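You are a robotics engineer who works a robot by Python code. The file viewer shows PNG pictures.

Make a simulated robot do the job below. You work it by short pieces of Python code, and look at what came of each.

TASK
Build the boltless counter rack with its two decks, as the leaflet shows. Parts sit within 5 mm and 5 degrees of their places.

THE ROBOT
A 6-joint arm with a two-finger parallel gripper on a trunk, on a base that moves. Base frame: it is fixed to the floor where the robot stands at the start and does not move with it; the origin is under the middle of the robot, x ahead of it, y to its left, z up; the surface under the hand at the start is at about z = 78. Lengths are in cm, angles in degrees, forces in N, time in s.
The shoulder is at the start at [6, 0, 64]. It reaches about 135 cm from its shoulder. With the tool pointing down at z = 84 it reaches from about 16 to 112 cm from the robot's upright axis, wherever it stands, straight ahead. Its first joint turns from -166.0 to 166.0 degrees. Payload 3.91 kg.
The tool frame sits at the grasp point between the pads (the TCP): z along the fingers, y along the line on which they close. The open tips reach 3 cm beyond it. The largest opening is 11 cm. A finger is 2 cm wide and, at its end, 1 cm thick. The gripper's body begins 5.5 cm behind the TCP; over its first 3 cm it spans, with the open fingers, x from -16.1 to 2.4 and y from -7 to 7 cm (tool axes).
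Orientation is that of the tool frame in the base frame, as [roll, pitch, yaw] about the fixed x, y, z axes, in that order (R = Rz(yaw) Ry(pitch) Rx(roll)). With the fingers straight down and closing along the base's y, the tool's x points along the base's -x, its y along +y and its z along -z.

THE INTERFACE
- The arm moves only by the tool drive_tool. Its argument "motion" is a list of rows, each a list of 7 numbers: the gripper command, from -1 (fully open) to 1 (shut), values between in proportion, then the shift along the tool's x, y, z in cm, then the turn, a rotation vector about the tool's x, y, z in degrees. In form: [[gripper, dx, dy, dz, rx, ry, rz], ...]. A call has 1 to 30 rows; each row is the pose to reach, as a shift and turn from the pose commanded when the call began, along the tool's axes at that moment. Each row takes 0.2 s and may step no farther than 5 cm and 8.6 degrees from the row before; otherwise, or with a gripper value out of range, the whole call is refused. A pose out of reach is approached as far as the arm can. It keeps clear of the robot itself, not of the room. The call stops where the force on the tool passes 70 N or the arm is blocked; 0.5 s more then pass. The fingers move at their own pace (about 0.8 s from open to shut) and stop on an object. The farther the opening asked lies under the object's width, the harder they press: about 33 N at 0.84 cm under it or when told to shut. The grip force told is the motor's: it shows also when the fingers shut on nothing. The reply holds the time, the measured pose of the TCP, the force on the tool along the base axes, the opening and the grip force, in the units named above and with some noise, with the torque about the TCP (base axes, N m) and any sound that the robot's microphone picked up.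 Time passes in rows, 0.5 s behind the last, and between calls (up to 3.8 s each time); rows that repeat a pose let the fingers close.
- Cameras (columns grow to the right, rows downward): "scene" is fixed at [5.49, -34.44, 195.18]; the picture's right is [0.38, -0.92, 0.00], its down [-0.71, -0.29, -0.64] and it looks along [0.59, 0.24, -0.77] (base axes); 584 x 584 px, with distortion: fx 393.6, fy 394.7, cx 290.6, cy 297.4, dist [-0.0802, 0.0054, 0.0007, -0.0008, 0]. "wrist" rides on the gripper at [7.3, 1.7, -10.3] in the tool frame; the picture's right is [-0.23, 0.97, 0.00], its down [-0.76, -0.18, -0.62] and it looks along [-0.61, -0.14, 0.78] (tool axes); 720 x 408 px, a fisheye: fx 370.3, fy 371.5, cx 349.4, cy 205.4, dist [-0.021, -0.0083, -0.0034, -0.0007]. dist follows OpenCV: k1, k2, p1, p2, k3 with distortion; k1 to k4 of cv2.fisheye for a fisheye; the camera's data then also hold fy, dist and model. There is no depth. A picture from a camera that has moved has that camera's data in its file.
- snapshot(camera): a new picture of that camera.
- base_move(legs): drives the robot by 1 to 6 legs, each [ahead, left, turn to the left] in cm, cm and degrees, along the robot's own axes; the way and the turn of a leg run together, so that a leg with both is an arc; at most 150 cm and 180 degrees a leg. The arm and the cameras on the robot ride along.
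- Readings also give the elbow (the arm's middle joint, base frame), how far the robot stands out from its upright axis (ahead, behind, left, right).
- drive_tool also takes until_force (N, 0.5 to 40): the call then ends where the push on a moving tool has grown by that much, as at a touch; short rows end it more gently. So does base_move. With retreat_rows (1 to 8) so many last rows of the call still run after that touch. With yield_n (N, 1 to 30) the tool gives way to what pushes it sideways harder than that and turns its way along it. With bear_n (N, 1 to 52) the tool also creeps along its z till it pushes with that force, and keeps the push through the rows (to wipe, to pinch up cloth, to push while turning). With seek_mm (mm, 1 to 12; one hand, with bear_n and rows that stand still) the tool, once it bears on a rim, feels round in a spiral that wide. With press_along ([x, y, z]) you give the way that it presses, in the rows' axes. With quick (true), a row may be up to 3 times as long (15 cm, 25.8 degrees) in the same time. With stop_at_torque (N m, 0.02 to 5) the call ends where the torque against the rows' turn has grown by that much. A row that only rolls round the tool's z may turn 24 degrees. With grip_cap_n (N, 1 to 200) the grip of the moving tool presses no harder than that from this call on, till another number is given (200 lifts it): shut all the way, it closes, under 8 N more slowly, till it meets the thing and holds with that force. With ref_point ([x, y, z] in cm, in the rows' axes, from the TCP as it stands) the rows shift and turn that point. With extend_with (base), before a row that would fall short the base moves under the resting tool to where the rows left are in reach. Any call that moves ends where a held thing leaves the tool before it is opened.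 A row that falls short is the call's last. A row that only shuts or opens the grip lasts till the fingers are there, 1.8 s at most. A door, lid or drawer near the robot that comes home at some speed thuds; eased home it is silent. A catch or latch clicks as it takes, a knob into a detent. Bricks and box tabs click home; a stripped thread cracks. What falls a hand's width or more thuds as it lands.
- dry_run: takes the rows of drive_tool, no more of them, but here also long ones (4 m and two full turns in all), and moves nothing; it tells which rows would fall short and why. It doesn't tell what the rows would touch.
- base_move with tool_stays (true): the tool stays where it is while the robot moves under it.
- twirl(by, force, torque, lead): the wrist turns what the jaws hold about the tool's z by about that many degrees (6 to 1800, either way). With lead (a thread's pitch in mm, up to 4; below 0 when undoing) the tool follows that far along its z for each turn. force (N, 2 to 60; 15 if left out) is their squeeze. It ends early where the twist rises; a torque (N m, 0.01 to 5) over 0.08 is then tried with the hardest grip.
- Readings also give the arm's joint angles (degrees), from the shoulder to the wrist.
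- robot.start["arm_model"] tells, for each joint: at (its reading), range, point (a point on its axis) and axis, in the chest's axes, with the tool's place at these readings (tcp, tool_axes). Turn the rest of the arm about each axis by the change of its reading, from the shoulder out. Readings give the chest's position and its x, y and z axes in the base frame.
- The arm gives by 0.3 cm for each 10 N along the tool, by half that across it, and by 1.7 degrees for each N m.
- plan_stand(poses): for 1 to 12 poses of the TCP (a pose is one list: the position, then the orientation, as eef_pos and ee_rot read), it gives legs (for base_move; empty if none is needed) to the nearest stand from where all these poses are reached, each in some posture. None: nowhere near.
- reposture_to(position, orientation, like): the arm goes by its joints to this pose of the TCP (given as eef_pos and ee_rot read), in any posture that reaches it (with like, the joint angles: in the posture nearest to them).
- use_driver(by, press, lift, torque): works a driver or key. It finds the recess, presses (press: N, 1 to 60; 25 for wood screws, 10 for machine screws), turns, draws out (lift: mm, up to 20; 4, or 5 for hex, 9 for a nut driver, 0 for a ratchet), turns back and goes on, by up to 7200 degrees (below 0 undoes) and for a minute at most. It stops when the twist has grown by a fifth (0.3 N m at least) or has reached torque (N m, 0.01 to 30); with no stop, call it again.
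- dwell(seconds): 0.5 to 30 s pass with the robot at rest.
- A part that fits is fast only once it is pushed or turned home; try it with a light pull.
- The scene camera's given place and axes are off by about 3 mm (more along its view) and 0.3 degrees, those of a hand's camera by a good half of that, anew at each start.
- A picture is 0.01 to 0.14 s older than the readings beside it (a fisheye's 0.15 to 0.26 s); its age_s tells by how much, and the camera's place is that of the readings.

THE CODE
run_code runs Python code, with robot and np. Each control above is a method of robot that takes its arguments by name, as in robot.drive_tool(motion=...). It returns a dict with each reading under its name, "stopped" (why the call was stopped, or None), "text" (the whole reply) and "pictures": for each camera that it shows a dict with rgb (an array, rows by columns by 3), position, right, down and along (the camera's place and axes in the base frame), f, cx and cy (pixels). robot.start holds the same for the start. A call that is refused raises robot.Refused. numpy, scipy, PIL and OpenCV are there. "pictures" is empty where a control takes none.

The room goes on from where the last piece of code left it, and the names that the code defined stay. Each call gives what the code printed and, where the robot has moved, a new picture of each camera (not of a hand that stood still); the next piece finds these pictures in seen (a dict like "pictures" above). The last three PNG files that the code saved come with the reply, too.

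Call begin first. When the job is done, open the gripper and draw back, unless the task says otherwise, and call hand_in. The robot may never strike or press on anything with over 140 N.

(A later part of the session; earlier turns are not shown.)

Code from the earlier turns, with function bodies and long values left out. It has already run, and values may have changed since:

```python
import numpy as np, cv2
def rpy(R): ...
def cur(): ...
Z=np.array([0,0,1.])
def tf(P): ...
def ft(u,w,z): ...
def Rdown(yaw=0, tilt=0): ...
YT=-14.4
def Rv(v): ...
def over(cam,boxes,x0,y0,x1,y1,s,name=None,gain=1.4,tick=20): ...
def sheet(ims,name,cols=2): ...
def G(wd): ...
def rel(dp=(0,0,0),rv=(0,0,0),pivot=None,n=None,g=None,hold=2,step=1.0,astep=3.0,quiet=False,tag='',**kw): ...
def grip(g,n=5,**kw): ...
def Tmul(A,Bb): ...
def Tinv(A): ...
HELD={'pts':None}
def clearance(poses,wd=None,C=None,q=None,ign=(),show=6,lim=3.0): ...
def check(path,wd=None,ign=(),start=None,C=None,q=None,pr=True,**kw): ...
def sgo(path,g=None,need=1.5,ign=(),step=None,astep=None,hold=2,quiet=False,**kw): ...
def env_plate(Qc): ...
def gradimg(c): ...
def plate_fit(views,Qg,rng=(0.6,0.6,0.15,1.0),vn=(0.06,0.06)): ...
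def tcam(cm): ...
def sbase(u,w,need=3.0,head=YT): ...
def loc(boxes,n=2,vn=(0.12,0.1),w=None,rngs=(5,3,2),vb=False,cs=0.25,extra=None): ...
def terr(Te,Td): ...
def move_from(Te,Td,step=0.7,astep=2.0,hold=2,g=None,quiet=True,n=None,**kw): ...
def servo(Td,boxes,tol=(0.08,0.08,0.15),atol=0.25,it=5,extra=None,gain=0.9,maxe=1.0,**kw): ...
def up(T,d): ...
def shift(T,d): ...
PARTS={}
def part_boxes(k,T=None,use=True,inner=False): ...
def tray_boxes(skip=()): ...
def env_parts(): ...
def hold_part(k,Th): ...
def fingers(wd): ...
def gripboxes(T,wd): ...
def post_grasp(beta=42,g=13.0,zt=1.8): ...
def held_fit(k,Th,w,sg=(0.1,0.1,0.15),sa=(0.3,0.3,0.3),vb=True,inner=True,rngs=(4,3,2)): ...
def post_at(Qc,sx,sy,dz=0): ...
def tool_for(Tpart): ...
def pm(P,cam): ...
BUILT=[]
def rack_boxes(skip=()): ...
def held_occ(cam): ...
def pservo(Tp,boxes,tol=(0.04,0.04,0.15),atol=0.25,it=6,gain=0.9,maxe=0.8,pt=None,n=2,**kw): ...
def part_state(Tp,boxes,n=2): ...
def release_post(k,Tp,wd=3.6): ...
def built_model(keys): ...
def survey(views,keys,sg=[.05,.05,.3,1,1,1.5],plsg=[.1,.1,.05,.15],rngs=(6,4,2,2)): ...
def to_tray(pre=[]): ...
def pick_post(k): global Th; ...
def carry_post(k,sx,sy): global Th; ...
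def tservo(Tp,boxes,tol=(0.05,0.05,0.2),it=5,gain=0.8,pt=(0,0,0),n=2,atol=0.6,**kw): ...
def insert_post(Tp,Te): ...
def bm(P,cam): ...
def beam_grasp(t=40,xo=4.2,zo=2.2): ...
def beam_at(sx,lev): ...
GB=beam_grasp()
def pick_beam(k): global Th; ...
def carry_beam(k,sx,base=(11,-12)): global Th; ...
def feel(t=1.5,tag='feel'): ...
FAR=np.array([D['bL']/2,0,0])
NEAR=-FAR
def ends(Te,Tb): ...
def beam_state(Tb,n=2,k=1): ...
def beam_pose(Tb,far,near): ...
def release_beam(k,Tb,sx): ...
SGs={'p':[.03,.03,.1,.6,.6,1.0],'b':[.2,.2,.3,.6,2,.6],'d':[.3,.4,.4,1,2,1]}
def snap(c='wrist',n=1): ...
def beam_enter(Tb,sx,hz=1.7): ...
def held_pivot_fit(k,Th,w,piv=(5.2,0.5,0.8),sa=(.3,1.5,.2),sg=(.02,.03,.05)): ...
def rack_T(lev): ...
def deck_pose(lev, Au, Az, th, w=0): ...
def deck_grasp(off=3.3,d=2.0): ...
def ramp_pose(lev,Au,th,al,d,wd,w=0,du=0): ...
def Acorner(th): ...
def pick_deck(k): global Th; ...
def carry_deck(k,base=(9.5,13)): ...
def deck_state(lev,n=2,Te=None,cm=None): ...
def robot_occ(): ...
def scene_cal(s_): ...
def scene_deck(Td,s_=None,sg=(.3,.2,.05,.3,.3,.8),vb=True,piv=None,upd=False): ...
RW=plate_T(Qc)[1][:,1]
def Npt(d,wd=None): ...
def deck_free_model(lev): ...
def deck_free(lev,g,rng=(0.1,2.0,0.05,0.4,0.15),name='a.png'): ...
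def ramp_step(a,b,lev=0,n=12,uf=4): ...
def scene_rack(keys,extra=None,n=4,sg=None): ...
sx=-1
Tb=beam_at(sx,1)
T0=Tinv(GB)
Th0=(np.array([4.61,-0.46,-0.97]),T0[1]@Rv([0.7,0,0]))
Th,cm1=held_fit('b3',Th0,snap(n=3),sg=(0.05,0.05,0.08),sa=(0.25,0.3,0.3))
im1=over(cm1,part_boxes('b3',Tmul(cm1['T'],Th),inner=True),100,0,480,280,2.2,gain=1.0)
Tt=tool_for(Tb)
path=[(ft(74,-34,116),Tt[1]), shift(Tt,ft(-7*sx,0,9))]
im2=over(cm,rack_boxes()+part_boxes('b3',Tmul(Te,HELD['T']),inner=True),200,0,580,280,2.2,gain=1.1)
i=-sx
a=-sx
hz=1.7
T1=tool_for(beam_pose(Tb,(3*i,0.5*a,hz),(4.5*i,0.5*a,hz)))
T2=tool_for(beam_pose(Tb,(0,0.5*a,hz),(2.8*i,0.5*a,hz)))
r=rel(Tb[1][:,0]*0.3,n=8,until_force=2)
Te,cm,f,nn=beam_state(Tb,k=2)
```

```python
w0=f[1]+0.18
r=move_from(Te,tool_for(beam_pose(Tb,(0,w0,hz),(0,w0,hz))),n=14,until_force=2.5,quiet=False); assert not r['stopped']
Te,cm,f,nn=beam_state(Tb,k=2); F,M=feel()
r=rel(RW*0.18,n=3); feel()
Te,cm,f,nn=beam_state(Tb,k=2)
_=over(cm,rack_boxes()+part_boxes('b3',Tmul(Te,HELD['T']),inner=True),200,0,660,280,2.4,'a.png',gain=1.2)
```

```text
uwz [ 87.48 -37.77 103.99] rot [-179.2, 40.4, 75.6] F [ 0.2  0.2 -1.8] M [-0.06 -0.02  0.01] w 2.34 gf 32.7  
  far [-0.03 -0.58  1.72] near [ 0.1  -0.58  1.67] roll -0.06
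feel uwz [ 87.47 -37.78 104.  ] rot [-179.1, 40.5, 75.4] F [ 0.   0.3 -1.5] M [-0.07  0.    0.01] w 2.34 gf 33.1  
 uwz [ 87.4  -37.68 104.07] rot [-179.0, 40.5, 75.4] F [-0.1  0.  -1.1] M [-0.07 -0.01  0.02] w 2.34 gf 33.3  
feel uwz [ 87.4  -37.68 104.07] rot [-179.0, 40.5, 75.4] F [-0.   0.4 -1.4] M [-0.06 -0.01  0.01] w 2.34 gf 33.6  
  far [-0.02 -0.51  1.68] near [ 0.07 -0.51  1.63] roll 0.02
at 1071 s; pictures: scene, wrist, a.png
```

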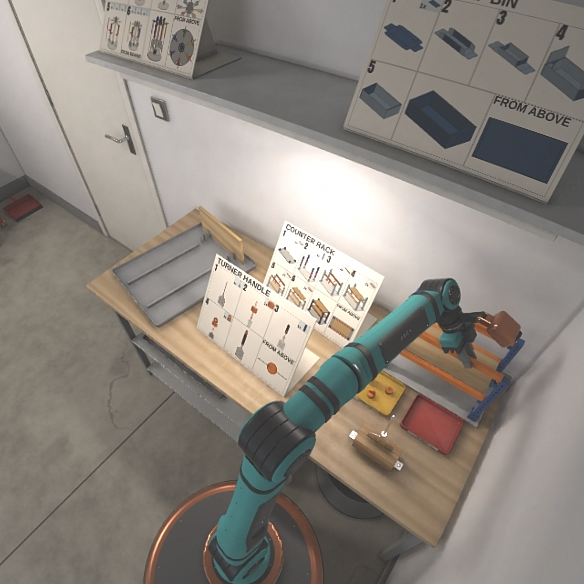

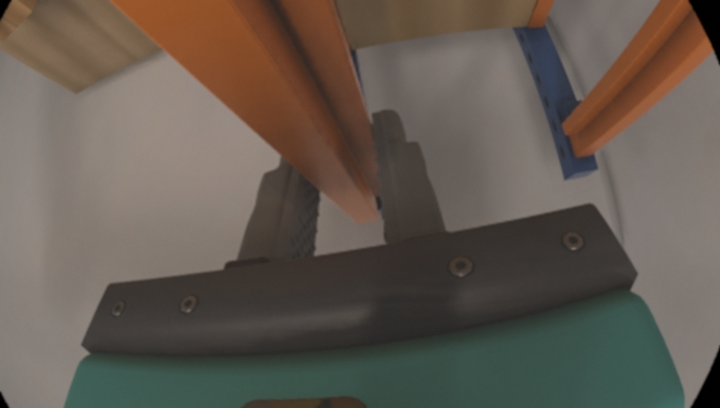

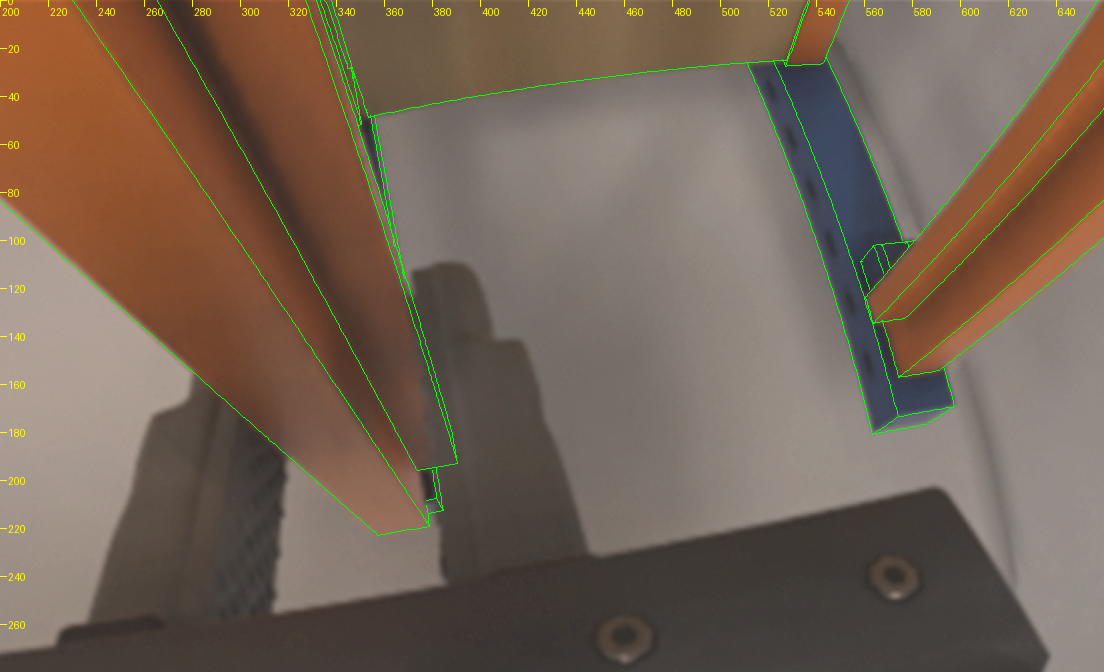

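```python
r=rel(RW*0.2,n=3); feel()
Te,cm,f,nn=beam_state(Tb,k=1)
r=rel([0,0,-1.3],n=16,until_force=3); feel()
Te,cm,f,nn=beam_state(Tb,k=2)
```

```text
uwz [ 87.4  -37.32 104.09] rot [-179.0, 40.5, 75.4] F [-0.1 -0.4 -1.4] M [-0.08 -0.03  0.02] w 2.34 gf 33.2  
feel uwz [ 87.4  -37.31 104.09] rot [-179.0, 40.5, 75.4] F [ 0.3 -0.1 -1.3] M [-0.06  0.02 -0.01] w 2.34 gf 32.9  
  far [ 0.   -0.22  1.65] near [ 0.06 -0.22  1.56] roll -0.02
 uwz [ 87.48 -37.47 103.08] rot [-179.1, 39.6, 75.5] F [-0.7 -0.2 -0.8] M [ 0.41 -0.02  0.03] w 2.34 gf 33.4 stopped in row 15: FORCE 
feel uwz [ 87.47 -37.45 103.12] rot [-179.1, 39.8, 75.6] F [ 0.3 -0.1  0.5] M [ 0.29 -0.01 -0.01] w 2.34 gf 32.8  
  far [ 0.01 -0.22  0.6 ] near [ 0.11 -0.22  0.86] roll 0.15
at 1080 s; pictures: scene, wrist
```

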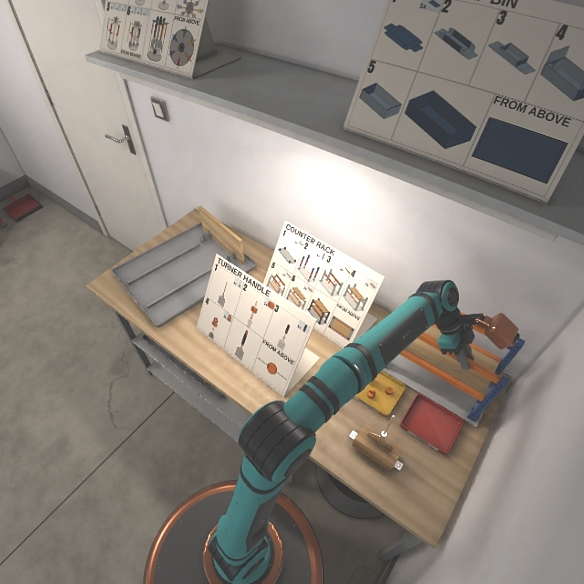

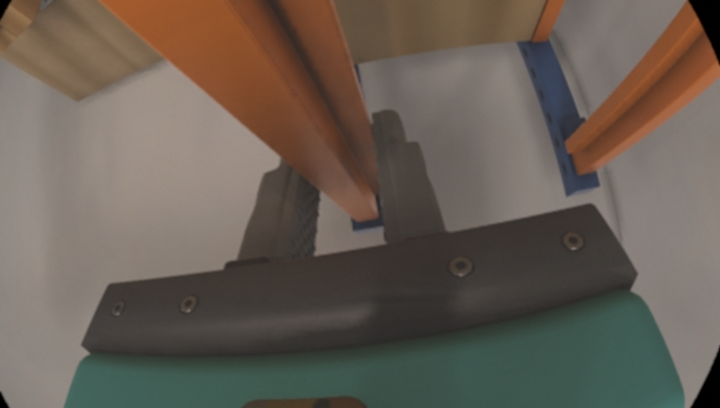

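```python
Tq=Tmul(cur(),HELD['T']); pf=Tq[0]+Tq[1]@FAR; pn=Tq[0]+Tq[1]@NEAR
print(tf(pf),tf(pn))
r=rel(rv=[0,0,np.degrees(0.2/29)],pivot=pf,n=5,until_force=3); F,M=feel()
Te,cm,f,nn=beam_state(Tb,k=2)
Tn,cm1=held_fit('b3',Th,snap(n=3),sg=(0.05,0.05,0.1),sa=(0.25,1,0.3))
```

```text
[ 86.9  -48.27 100.84] [ 87.18 -18.3  101.05]
 uwz [ 87.44 -37.36 103.11] rot [-178.9, 39.9, 76.0] F [-0.   0.   0.2] M [ 0.31 -0.02 -0.06] w 2.34 gf 32.8  
feel uwz [ 87.44 -37.36 103.11] rot [-178.9, 39.9, 76.1] F [0.5 0.  0.6] M [ 0.25  0.   -0.05] w 2.34 gf 33.0  
  far [ 0.02 -0.22  0.68] near [-0.14 -0.22  0.85] roll 0.25
n 63 med|r| 0.49 inl 0.76
   t [-0.001, 0.009, 0.063] +- [0.05, 0.01, 0.02]
   r [0.03, 0.746, -0.169] +- [0.24, 0.13, 0.1]
at 1085 s; pictures: scene, wrist
```

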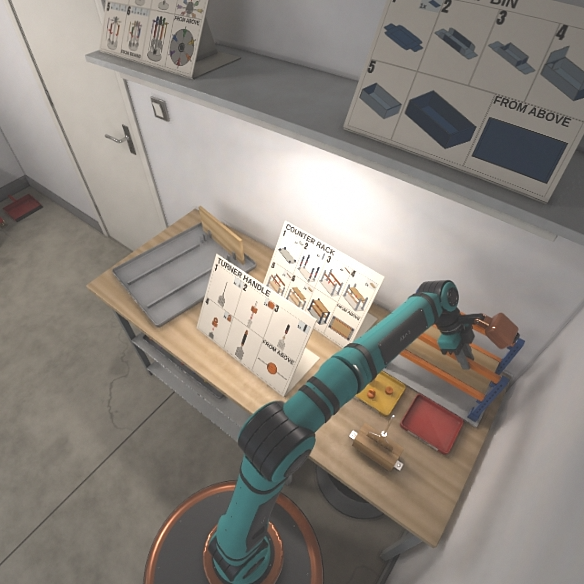

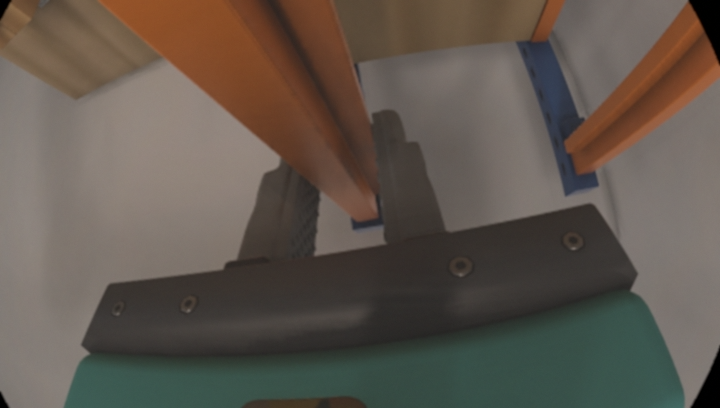

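```python
r=rel([0,0,0.55],n=6); feel()
Th,cm1=held_fit('b3',Th,snap(n=3),sg=(0.05,0.05,0.1),sa=(0.25,1,0.3)); hold_part('b3',Th)
Te,cm,f,nn=beam_state(Tb,k=2)
r=move_from(Te,tool_for(beam_pose(Tb,(0,0.0,1.25),(0,0.0,1.25))),n=6,until_force=2.5,quiet=False); feel()
Te,cm,f,nn=beam_state(Tb,k=2)
```

```text
uwz [ 87.25 -37.35 103.67] rot [-179.2, 40.4, 75.9] F [-0.   0.1 -1.7] M [-0.07 -0.03 -0.01] w 2.34 gf 32.7  
feel uwz [ 87.24 -37.36 103.67] rot [-179.3, 40.4, 75.8] F [ 0.1 -0.  -1.4] M [-0.08  0.01  0.01] w 2.34 gf 33.1  
n 62 med|r| 0.4 inl 0.65
   t [0.0, 0.004, 0.057] +- [0.05, 0.01, 0.02]
   r [0.033, 0.824, -0.162] +- [0.24, 0.12, 0.1]
  far [-0.07 -0.21  1.1 ] near [-0.15 -0.21  1.48] roll -0.19
 uwz [ 87.52 -37.18 103.69] rot [-178.7, 40.9, 76.3] F [ 0.1 -0.8 -1.6] M [-0.14  0.02  0.  ] w 2.34 gf 33.1  
feel uwz [ 87.51 -37.17 103.69] rot [-178.7, 40.9, 76.3] F [-0.  -0.3 -1.5] M [-0.08  0.01 -0.02] w 2.34 gf 33.0  
  far [ 0.06 -0.04  1.19] near [-0.01 -0.04  1.35] roll 0.37
at 1094 s; pictures: scene, wrist
```

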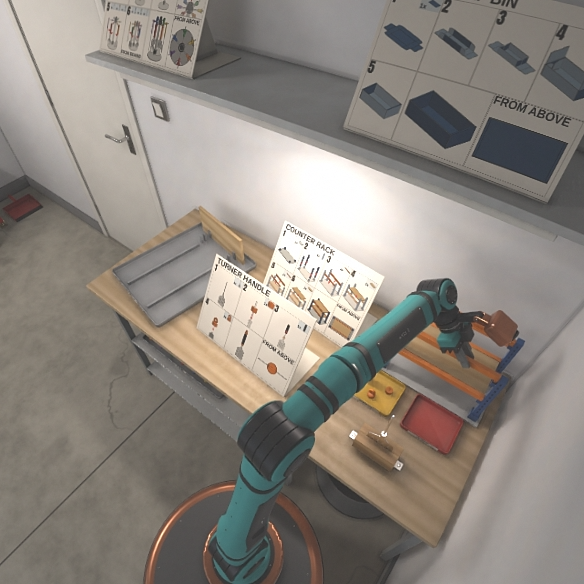

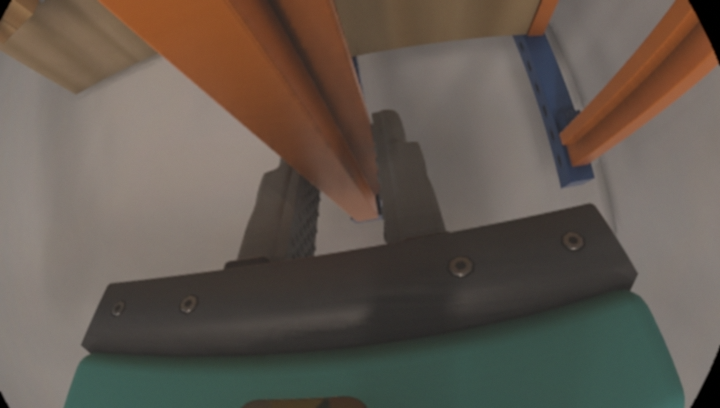

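```python
r=rel([0,0,-0.85],n=12,until_force=2.2); feel()
Te,cm,f,nn=beam_state(Tb,k=2)
```

```text
uwz [ 87.42 -37.08 102.75] rot [-179.0, 41.3, 76.1] F [-0.3 -1.4 -1.4] M [-0.1   0.03  0.04] w 2.34 gf 32.9  
feel uwz [ 87.42 -37.08 102.74] rot [-179.0, 41.3, 76.1] F [-0.2 -0.5 -1.2] M [-0.08 -0.   -0.03] w 2.34 gf 33.3  
  far [0.11 0.   0.35] near [-0.02  0.    0.27] roll 0.09
at 1099 s; pictures: scene, wrist
```

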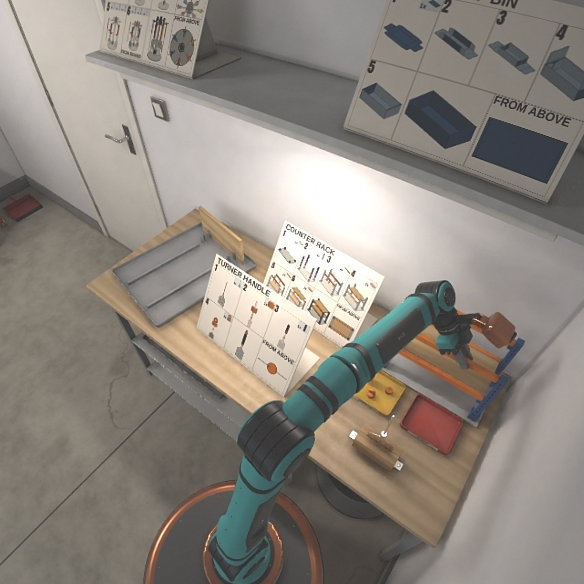

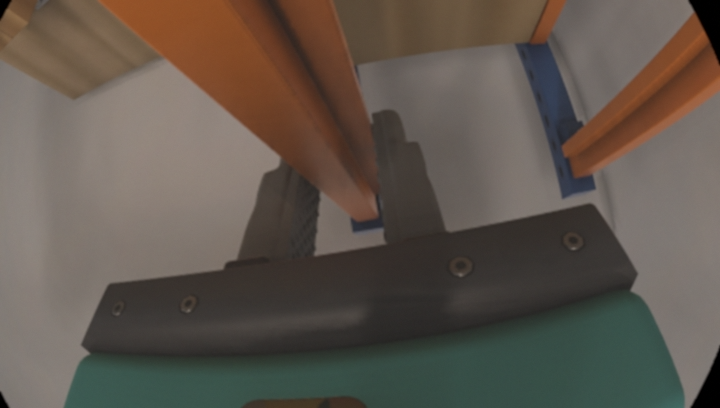

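```python
r=rel(np.array([0,0,-1.2])-RW*0.08,n=12,until_force=14); feel()
Te,cm,f,nn=beam_state(Tb,k=2)
```

```text
uwz [ 87.51 -37.13 102.31] rot [-178.9, 41.2, 76.1] F [-0.3 -0.4  2. ] M [-0.2   0.02  0.02] w 2.34 gf 33.5 stopped in row 11: FORCE 
feel uwz [ 87.5  -37.16 102.31] rot [-179.0, 41.2, 76.2] F [-0.2 -0.5  1.6] M [-0.47  0.01  0.  ] w 2.34 gf 32.9  
  far [ 0.11 -0.02 -0.01] near [-0.04 -0.01 -0.1 ] roll 0.16
at 1105 s; pictures: scene, wrist
```

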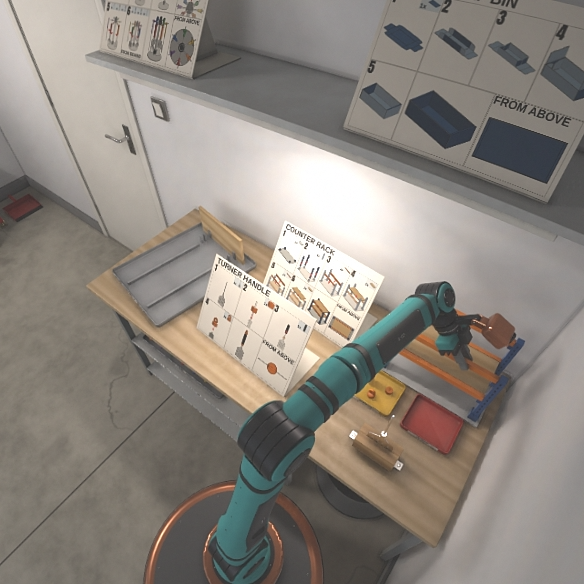

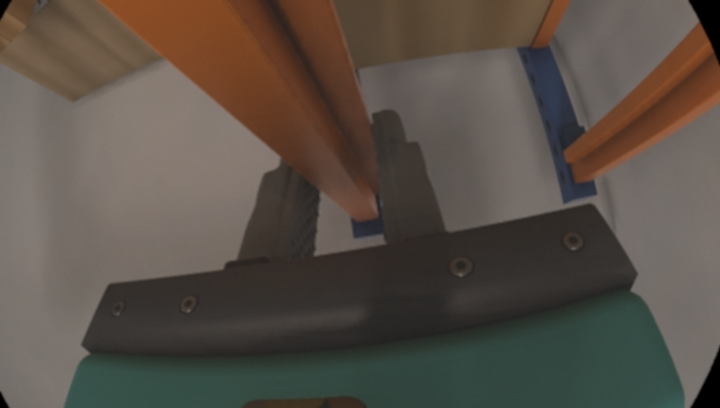

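```python
grip(G(3.3),4)
PARTS['b3']=Tb; BUILT.append('b3'); hold_part(None,None)
r=rel([0,0,4.5],step=0.5,until_force=4); assert not r['stopped']
p,R=cur()
sgo([(p+Z*6,R)],need=0.8); 
sgo([(ft(76,-34,116),R)],need=1.0,g=G(9)); v1=snap(n=3)
sgo([(ft(72,-33,112),Rdown(YT,10))],need=1.0); v2=snap(n=3)
sgo([(ft(70,-33,104),Rdown(YT,30))],need=1.0); v3=snap(n=3)
P,cms,bx=survey([v1,v2,v3,scene_cal(snap('scene',n=3))],['p0','p1','p2','p3','b0','b2','b3','d0'],sg=SGs)
_=over(cms[2],bx,100,0,620,300,2.4,'c.png',gain=1.1)
```

```text
grip uwz [ 87.55 -37.14 102.27] rot [-179.0, 41.2, 76.2] F [-0.1 -0.3  0.4] M [-0.03 -0.03  0.01] w 3.34 gf 0.1  
 uwz [ 87.48 -37.16 106.81] rot [-179.0, 41.2, 76.2] F [-0.5 -0.4 -0.1] M [-0.    0.04  0.01] w 3.34 gf 0.1  
 uwz [ 87.48 -37.29 112.66] rot [-179.0, 41.2, 76.2] F [-0.6 -0.3  0.8] M [-0.03  0.    0.02] w 3.34 gf 0.1  
 uwz [ 76.28 -33.81 116.21] rot [-179.0, 41.2, 76.3] F [-0.9  0.5 -0.3] M [-0.   -0.03  0.  ] w 9.04 gf 0.1  
 uwz [ 71.91 -32.98 112.02] rot [179.8, 10.3, 165.6] F [-0.1 -0.1 -0.3] M [ 0.02 -0.03  0.02] w 9.04 gf 0.0  
 uwz [ 69.84 -33.17 104.05] rot [-180.0, 29.8, 165.2] F [ 0.8 -0.  -0.2] M [-0.   -0.03  0.  ] w 9.04 gf 0.0  
n 1566 med|r| 0.25 inl 0.85
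   pl [94.561, -33.054, 78.988, -0.445] +- [0.03, 0.03, 0.03, 0.08]
   p0 [0.004, 0.001, 0.039, -0.094, 0.125, 0.578] +- [0.03, 0.03, 0.07, 0.19, 0.3, 0.82]
   p1 [-0.0, -0.001, -0.002, 0.18, -0.014, 0.119] +- [0.03, 0.03, 0.1, 0.29, 0.48, 0.99]
   p2 [0.001, 0.001, -0.022, -0.151, 0.185, -0.105] +- [0.03, 0.03, 0.07, 0.23, 0.28, 0.93]
   p3 [0.011, 0.009, -0.015, -0.162, 0.236, -0.072] +- [0.03, 0.03, 0.06, 0.19, 0.17, 0.76]
   b0 [0.048, 0.034, 0.028, 0.003, -1.962, 0.033] +- [0.06, 0.07, 0.06, 0.29, 0.87, 0.31]
   b2 [0.037, 0.023, 0.025, -0.089, -0.777, 0.142] +- [0.13, 0.14, 0.13, 0.42, 1.59, 0.41]
   b3 [0.088, 0.086, 0.082, 0.033, -1.543, 0.13] +- [0.06, 0.12, 0.05, 0.21, 0.89, 0.26]
   d0 [-0.334, 0.035, 0.088, 0.035, -0.078, -0.053] +- [0.07, 0.06, 0.05, 0.26, 0.19, 0.33]
at 1118 s; pictures: scene, wrist, c.png
```

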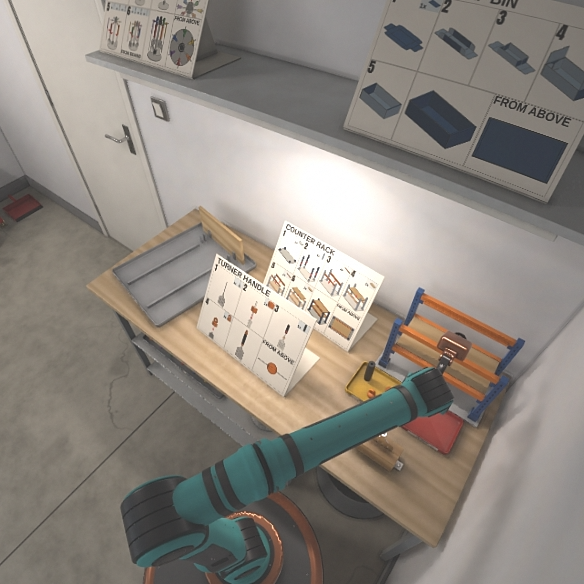

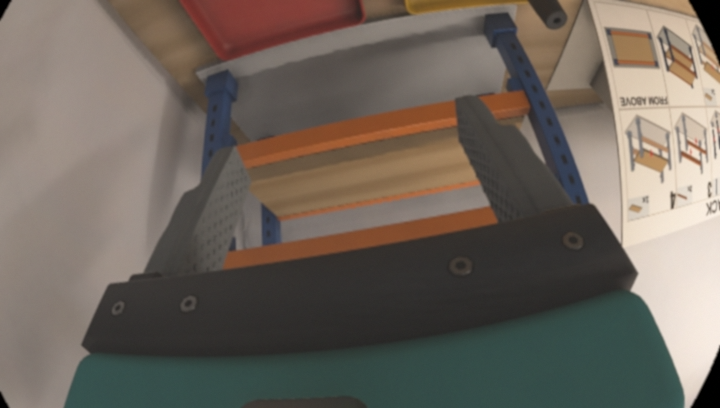

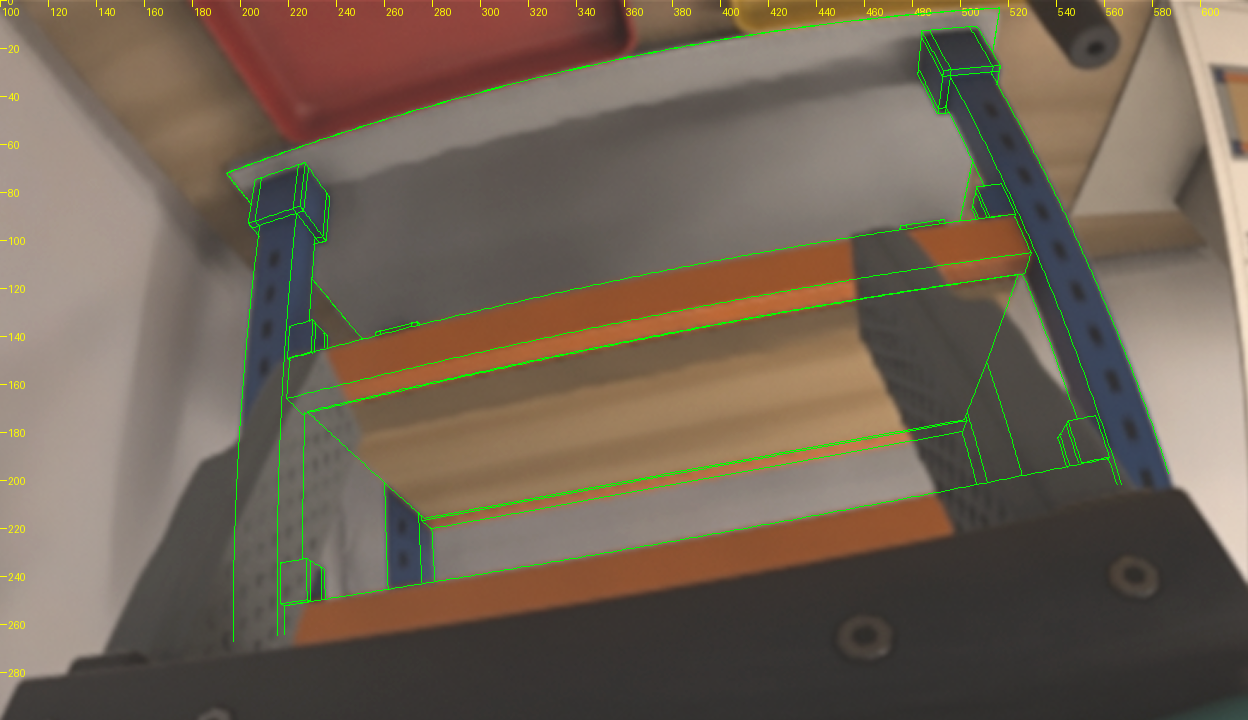

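```python
to_tray([(ft(70,-33,114),Rdown(YT,10))])
pick_deck('d1'); print(Th)
```

```text
base uwz [ 59.37  58.61 119.92] rot [179.9, 4.9, 120.6] F [ 1.1 -0.6  0.3] M [ 0.01  0.   -0.01] w 9.04 gf 0.1  
  base at [ 8.41 62.12  0.  ] -15.1 tcp [ 59.37  58.61 119.92]
n 32 med|r| 0.38 inl 1.0
(array([-0.12, -0.25, -0.29]), array([-0.02, -0.13, -0.08]))
  servo err [-0.02  0.37  0.08] [ 0.01 -0.06 -0.15]
  servo err [ 0.01 -0.32  0.37] [ 0.   -0.1  -0.14]
  servo err [-0.16  0.1  -0.56] [-0.35  0.14  0.24]
  servo err [ 0.07 -0.07  0.43] [ 0.25  0.11 -0.01]
 uwz [98.74 70.01 92.88] rot [179.5, 0.3, 63.9] F [-0.1 -0.1 -0.7] M [-0.03  0.   -0.01] w 2.53 gf 0.1  
before grip (array([ 0.07,  0.01, -0.22]), array([0.2 , 0.08, 0.05]))
grip uwz [98.76 69.99 92.89] rot [179.7, 0.3, 63.9] F [-0.2  0.5  0. ] M [0.02 0.03 0.  ] w 1.15 gf 32.3  
at grasp (array([ 0.08, -0.02, -0.09]), array([ 0.17,  0.03, -0.03]))
 uwz [98.54 70.   97.89] rot [179.6, 0.0, 63.9] F [ 0.1  0.5 -2.7] M [ 0.1  -0.06  0.  ] w 1.15 gf 32.7  
feel uwz [98.52 70.   97.89] rot [179.6, 0.0, 63.9] F [-0.2  0.  -2.9] M [ 0.11 -0.01  0.05] w 1.15 gf 33.7  
n 19 med|r| 0.09 inl 0.89
   t [0.0, -0.012, -0.007] +- [0.1, 0.09, 0.02]
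   r [0.088, 0.029, -0.042] +- [0.15, 0.2, 0.48]
(array([-3.68,  0.06,  7.81]), array([[ 1., -0.,  0.],
       [-0.,  0.,  1.],
       [-0., -1.,  0.]]))
at 1149 s; pictures: scene, wrist, a.png
```

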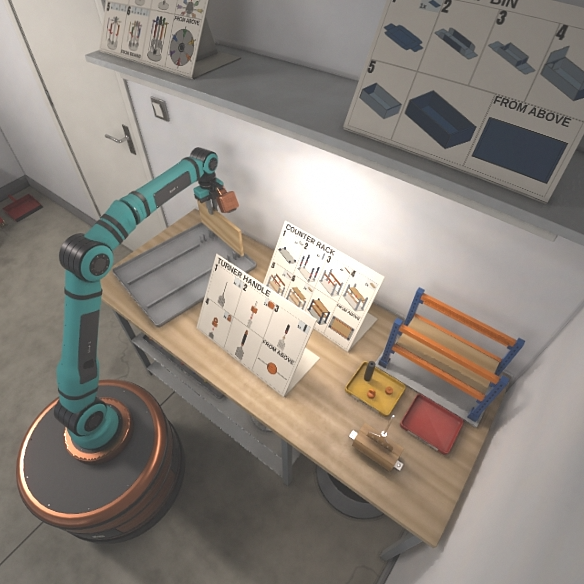

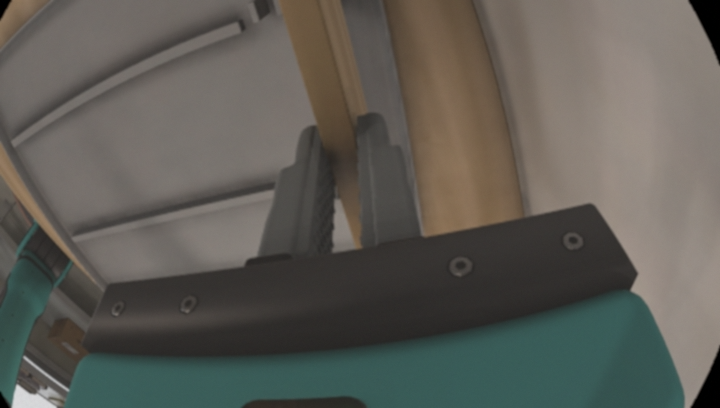

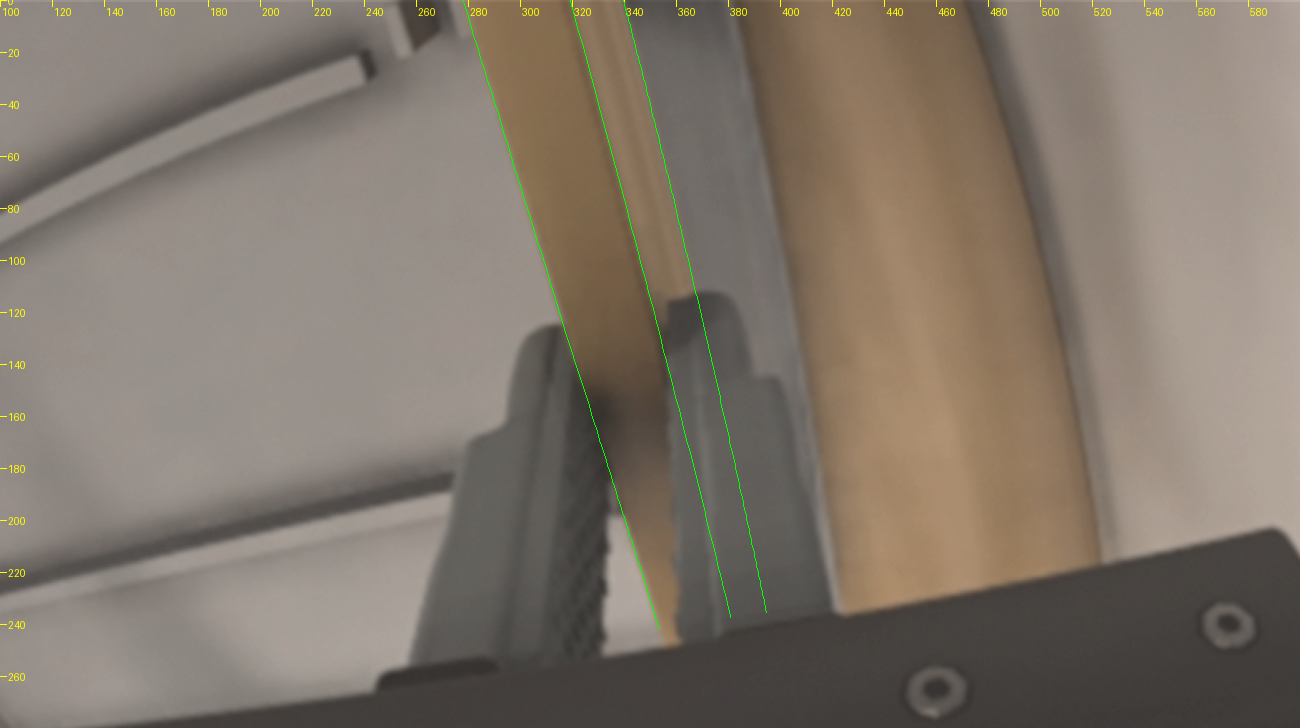

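```python
carry_deck('d1')
Th1,cm1=held_fit('d1',Th,snap(n=3),sg=(0.1,0.1,0.1),sa=(0.5,1,0.5))
```

```text
 uwz [ 74.01  44.91 123.01] rot [135.0, -0.1, 75.2] F [-0.  -0.4 -2.8] M [ 0.09  0.2  -0.02] w 1.15 gf 33.1  
base uwz [ 74.97  -4.83 122.91] rot [135.2, -0.1, 74.6] F [-0.1  0.6 -3.6] M [0.11 0.13 0.  ] w 1.15 gf 34.0  
  base at [ 9.69 12.76  0.  ] -15.6 tcp [ 74.97  -4.83 122.91]
n 19 med|r| 0.28 inl 0.84
   t [0.0, 0.011, -0.018] +- [0.1, 0.09, 0.03]
   r [0.007, -0.293, -0.021] +- [0.14, 0.24, 0.49]
at 1161 s; pictures: scene, wrist
```

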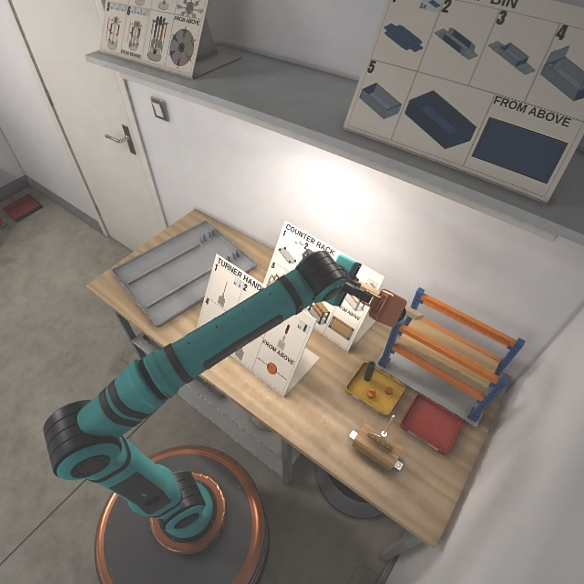

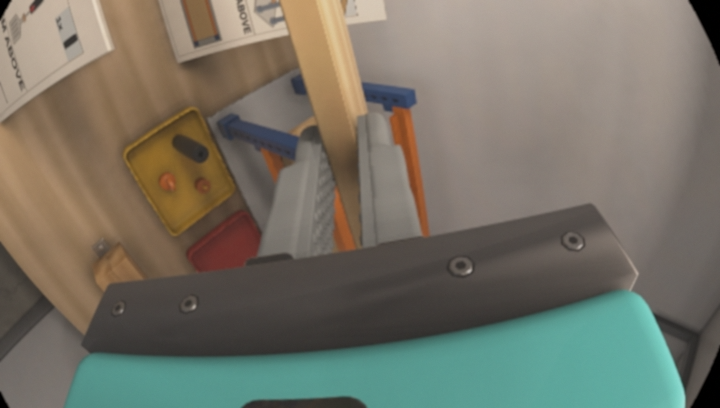

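```python
hold_part('d1',Th1); Th=Th1
Ta=tool_for(deck_pose(1,4.5,7,30)); Tb_=tool_for(deck_pose(1,5.5,3.2,24)); Tc=tool_for(deck_pose(1,6.1,0.55,24))
print(tf(Ta[0]),tf(Tb_[0]),tf(Tc[0]))
p,R=cur()
path=[(ft(76,-25,120),R),Ta,Tb_]
check(path); check(path+[Tc])
sv=dict(HELD); HELD['pts']=None
check(path+[Tc,ramp_pose(1,6.4,24,24,2,1.2),ramp_pose(1,6.4,24,60,2,5),ramp_pose(1,6.7,12.5,60,0.9,5),ramp_pose(1,6.7,9,60,0,5,du=-0.6)])
HELD.update(sv); print(HELD['pts'].shape)
```

```text
[ 86.77 -29.31 115.58] [ 87.03 -29.31 110.45] [ 87.63 -29.32 107.8 ]
  chk n 21 {'min': 1.4, 'near': [(1.4, 'held', 'part_p1_0', 20), (1.4, 'held', 'part_p2_0', 20), (2.4, 'held', 'part_b2_0', 20)], 'marg': 52.2, 'err': 0.0, 'jump': 5.6, 'q': array([37.54,  7.83, 90.38, 62.19, 39.58, 16.45]), 'j5min': 40}
  chk n 23 {'min': 0.4, 'near': [(0.4, 'held', 'part_p1_0', 22), (0.4, 'held', 'part_p2_0', 22), (0.5, 'held', 'part_b2_0', 22), (0.5, 'held', 'part_b2_1', 22), (1.5, 'held', 'part_p1_2', 22), (1.5, 'held', 'part_p2_2', 22)], 'marg': 52.2, 'err': 0.0, 'jump': 5.6, 'q': array([37.23,  8.5 , 92.33, 64.98, 38.14, 12.94]), 'j5min': 38}
  chk n 34 {'min': 1.3, 'near': [(1.3, 'fingers', 'part_b3_0', 33), (2.5, 'fingers', 'part_b3_1', 33)], 'marg': 47.1, 'err': 0.0, 'jump': 9.1, 'q': array([33.05, 15.76, 73.94, 17.67, 65.68, 52.53]), 'j5min': 38}
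(1930, 3)
at 1161 s; pictures: none, as the robot has not moved
```

```python
sgo([(ft(76,-25,120),R),Ta],need=1.0,step=1.5,astep=3)
Te,cm,AL,AR,th=deck_state(1,n=3)
Td,c,bx=scene_deck(Tmul(Te,HELD['T']),sg=(.6,.3,.05,.3,.3,1.0))
Tq=Tmul(Tinv(rack_T(1)),Td); print('scene centre',Tq[0], 'ends',Tq[0]+Tq[1]@[14.7,-6.7,-0.6],Tq[0]+Tq[1]@[-14.7,-6.7,-0.6])
_=sheet([over(cm,rack_boxes()+part_boxes('d1',Tmul(Te,HELD['T'])),140,0,560,280,1.9,gain=1.1),over(c,bx,380,265,540,405,5,gain=1.1)],'a.png')
```

```text
uwz [ 86.71 -29.4  115.59] rot [119.7, 0.4, 75.0] F [ 0.8 -0.2 -2.8] M [0.09 0.21 0.  ] w 1.15 gf 32.5  
  A left [ 4.62 14.35  6.89] A right [  4.66 -15.05   6.93] theta 30.1
n 176 med|r| 0.17 inl 0.9
   d [0.222, -0.087, 0.011, -0.028, 0.04, 0.342] +- [0.13, 0.24, 0.05, 0.29, 0.25, 0.77]
scene centre [-0.78 -0.13 10.75] ends [ 4.62 14.61  6.89] [  4.82 -14.79   6.86]
at 1167 s; pictures: scene, wrist, a.png
```

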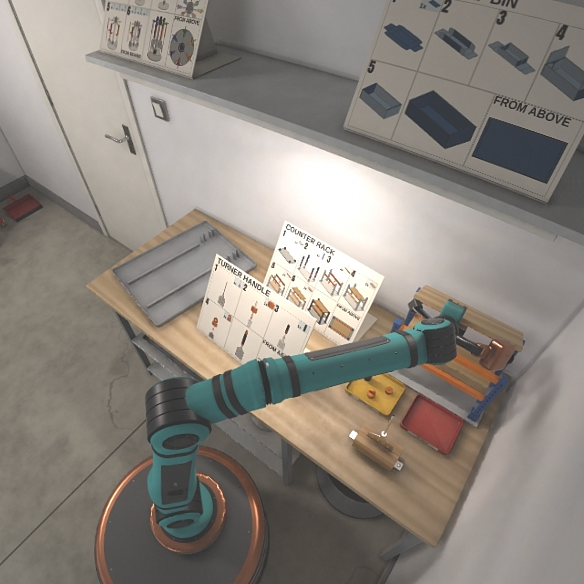

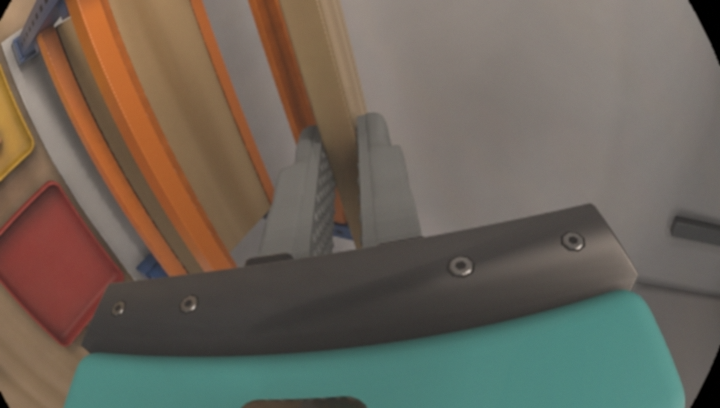

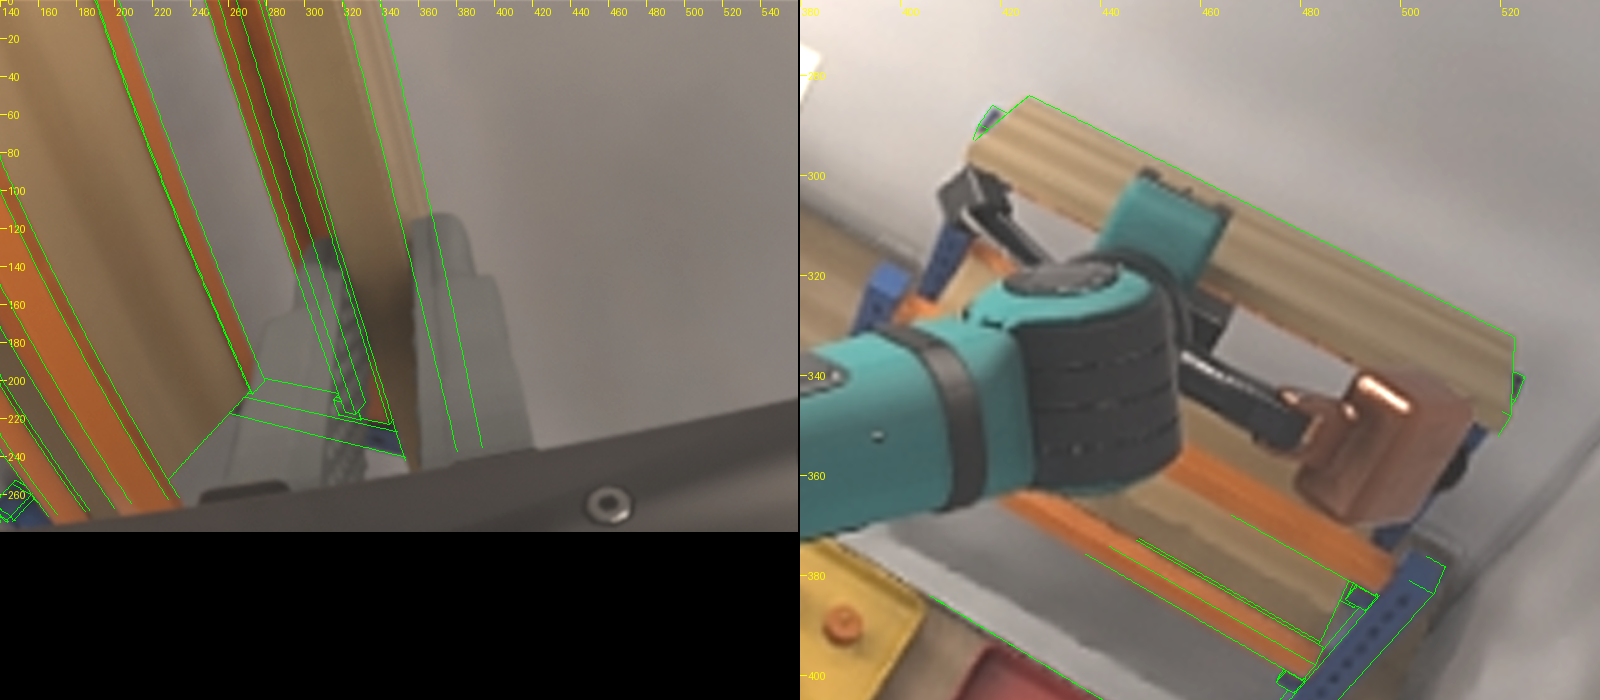

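```python
r=move_from(Te,tool_for(deck_pose(1,5.6,3.0,24,w=-0.18)),until_force=3,step=0.5,quiet=False)
Te,cm,AL,AR,th=deck_state(1,n=3)
Td,c,bx=scene_deck(Tmul(Te,HELD['T']),sg=(.6,.3,.05,.3,.3,1.0))
Tq=Tmul(Tinv(rack_T(1)),Td); print('scene centre',Tq[0], 'ends',Tq[0]+Tq[1]@[14.7,-6.7,-0.6],Tq[0]+Tq[1]@[-14.7,-6.7,-0.6])
_=sheet([over(cm,rack_boxes()+part_boxes('d1',Tmul(Te,HELD['T'])),140,0,560,280,1.9,gain=1.1),over(c,bx,380,265,540,405,5,gain=1.1)],'a.png')
```

```text
uwz [ 87.04 -29.3  110.32] rot [113.8, 0.1, 75.0] F [ 0.2  0.1 -2.8] M [ 0.13  0.17 -0.05] w 1.15 gf 33.5  
  A left [ 5.55 14.67  3.06] A right [  5.56 -14.73   2.96] theta 24.0
n 159 med|r| 0.13 inl 0.93
   d [0.261, -0.037, 0.006, -0.062, 0.061, 0.185] +- [0.12, 0.19, 0.05, 0.27, 0.26, 0.7]
scene centre [-0.29  0.22  6.28] ends [ 5.54 14.95  3.06] [  5.65 -14.45   2.95]
at 1171 s; pictures: scene, wrist, a.png
```

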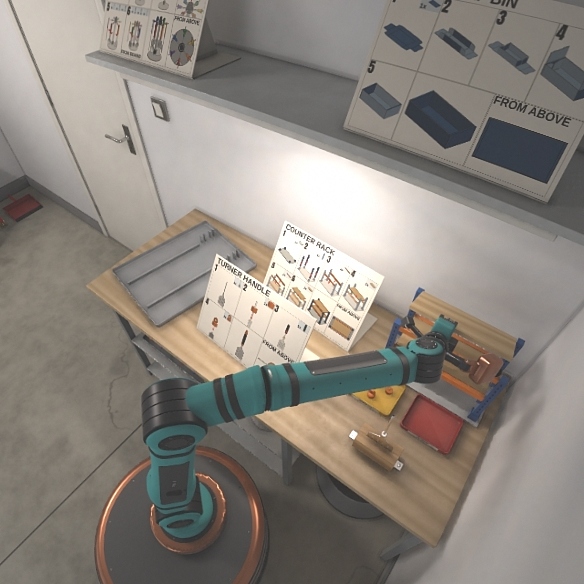

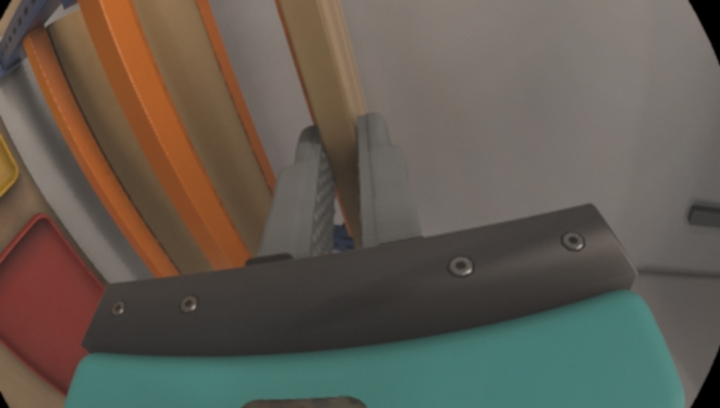

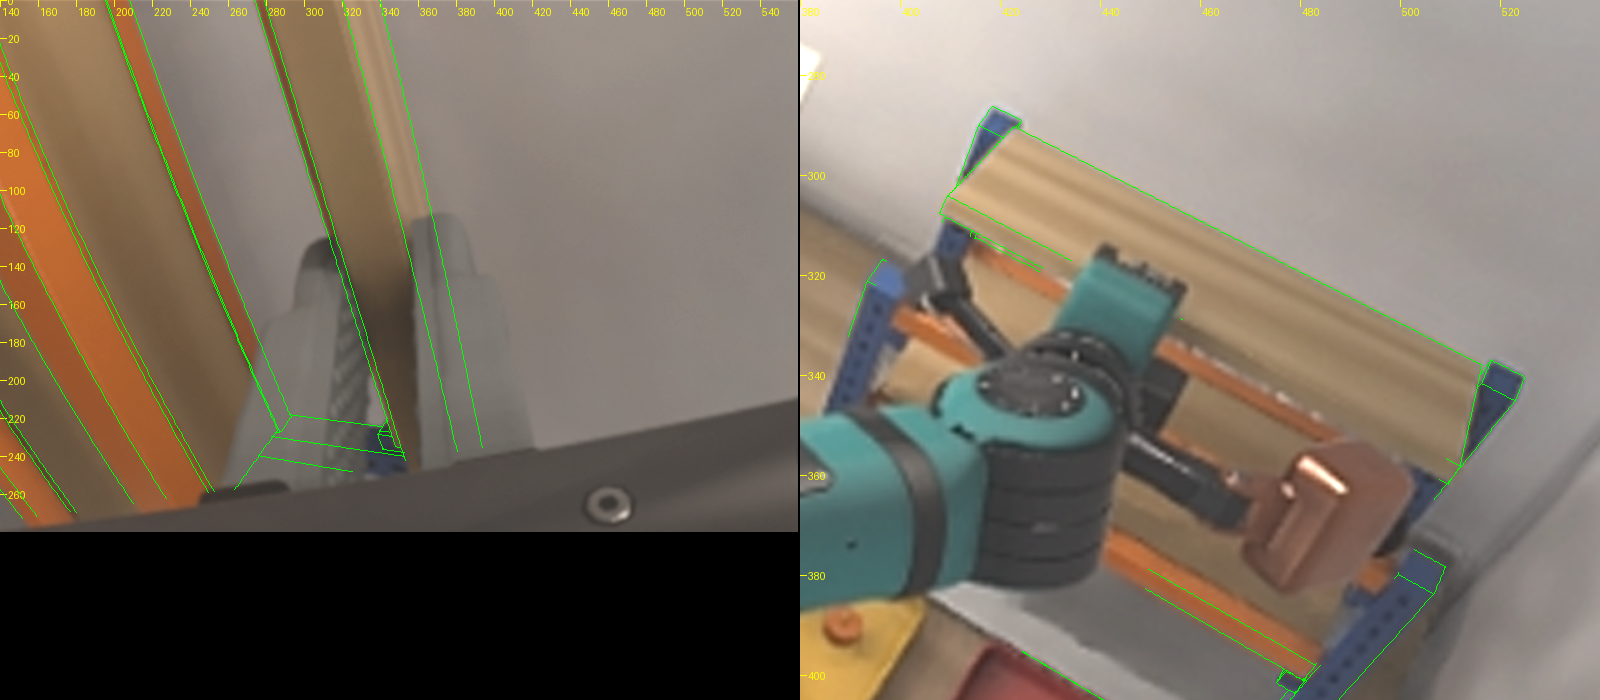

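```python
Th=Tmul(Th,(np.array([0.22,-0.04,0]),Rv([0,0,0.1]))); hold_part('d1',Th)
r=move_from(Te,tool_for(deck_pose(1,6.1,0.55,24,w=0)),until_force=2.5,step=0.25,quiet=False); feel()
Te,cm,AL,AR,th=deck_state(1,n=3)
Td,c,bx=scene_deck(Tmul(Te,HELD['T']),sg=(.4,.2,.05,.3,.3,.8))
Tq=Tmul(Tinv(rack_T(1)),Td); print('scene centre',Tq[0], 'ends',Tq[0]+Tq[1]@[14.7,-6.7,-0.6],Tq[0]+Tq[1]@[-14.7,-6.7,-0.6])
_=sheet([over(cm,rack_boxes()+part_boxes('d1',Tmul(Te,HELD['T'])),140,0,560,280,1.9,gain=1.1),over(c,bx,380,265,540,405,5,gain=1.1)],'a.png')
```

```text
uwz [ 87.52 -29.4  107.9 ] rot [113.9, 0.2, 75.1] F [ 0.4 -0.  -3.8] M [0.1  0.21 0.  ] w 1.15 gf 32.8  
feel uwz [ 87.53 -29.4  107.89] rot [113.9, 0.3, 75.1] F [-0.1 -0.1 -3.1] M [ 0.13  0.19 -0.02] w 1.15 gf 33.8  
  A left [ 6.02 14.75  0.59] A right [  6.12 -14.65   0.57] theta 24.0
n 196 med|r| 0.12 inl 0.94
   d [-0.002, 0.069, -0.009, 0.121, 0.034, 0.132] +- [0.11, 0.14, 0.05, 0.26, 0.26, 0.59]
scene centre [0.13 0.03 3.88] ends [ 5.92 14.76  0.6 ] [  6.08 -14.63   0.58]
at 1175 s; pictures: scene, wrist, a.png
```

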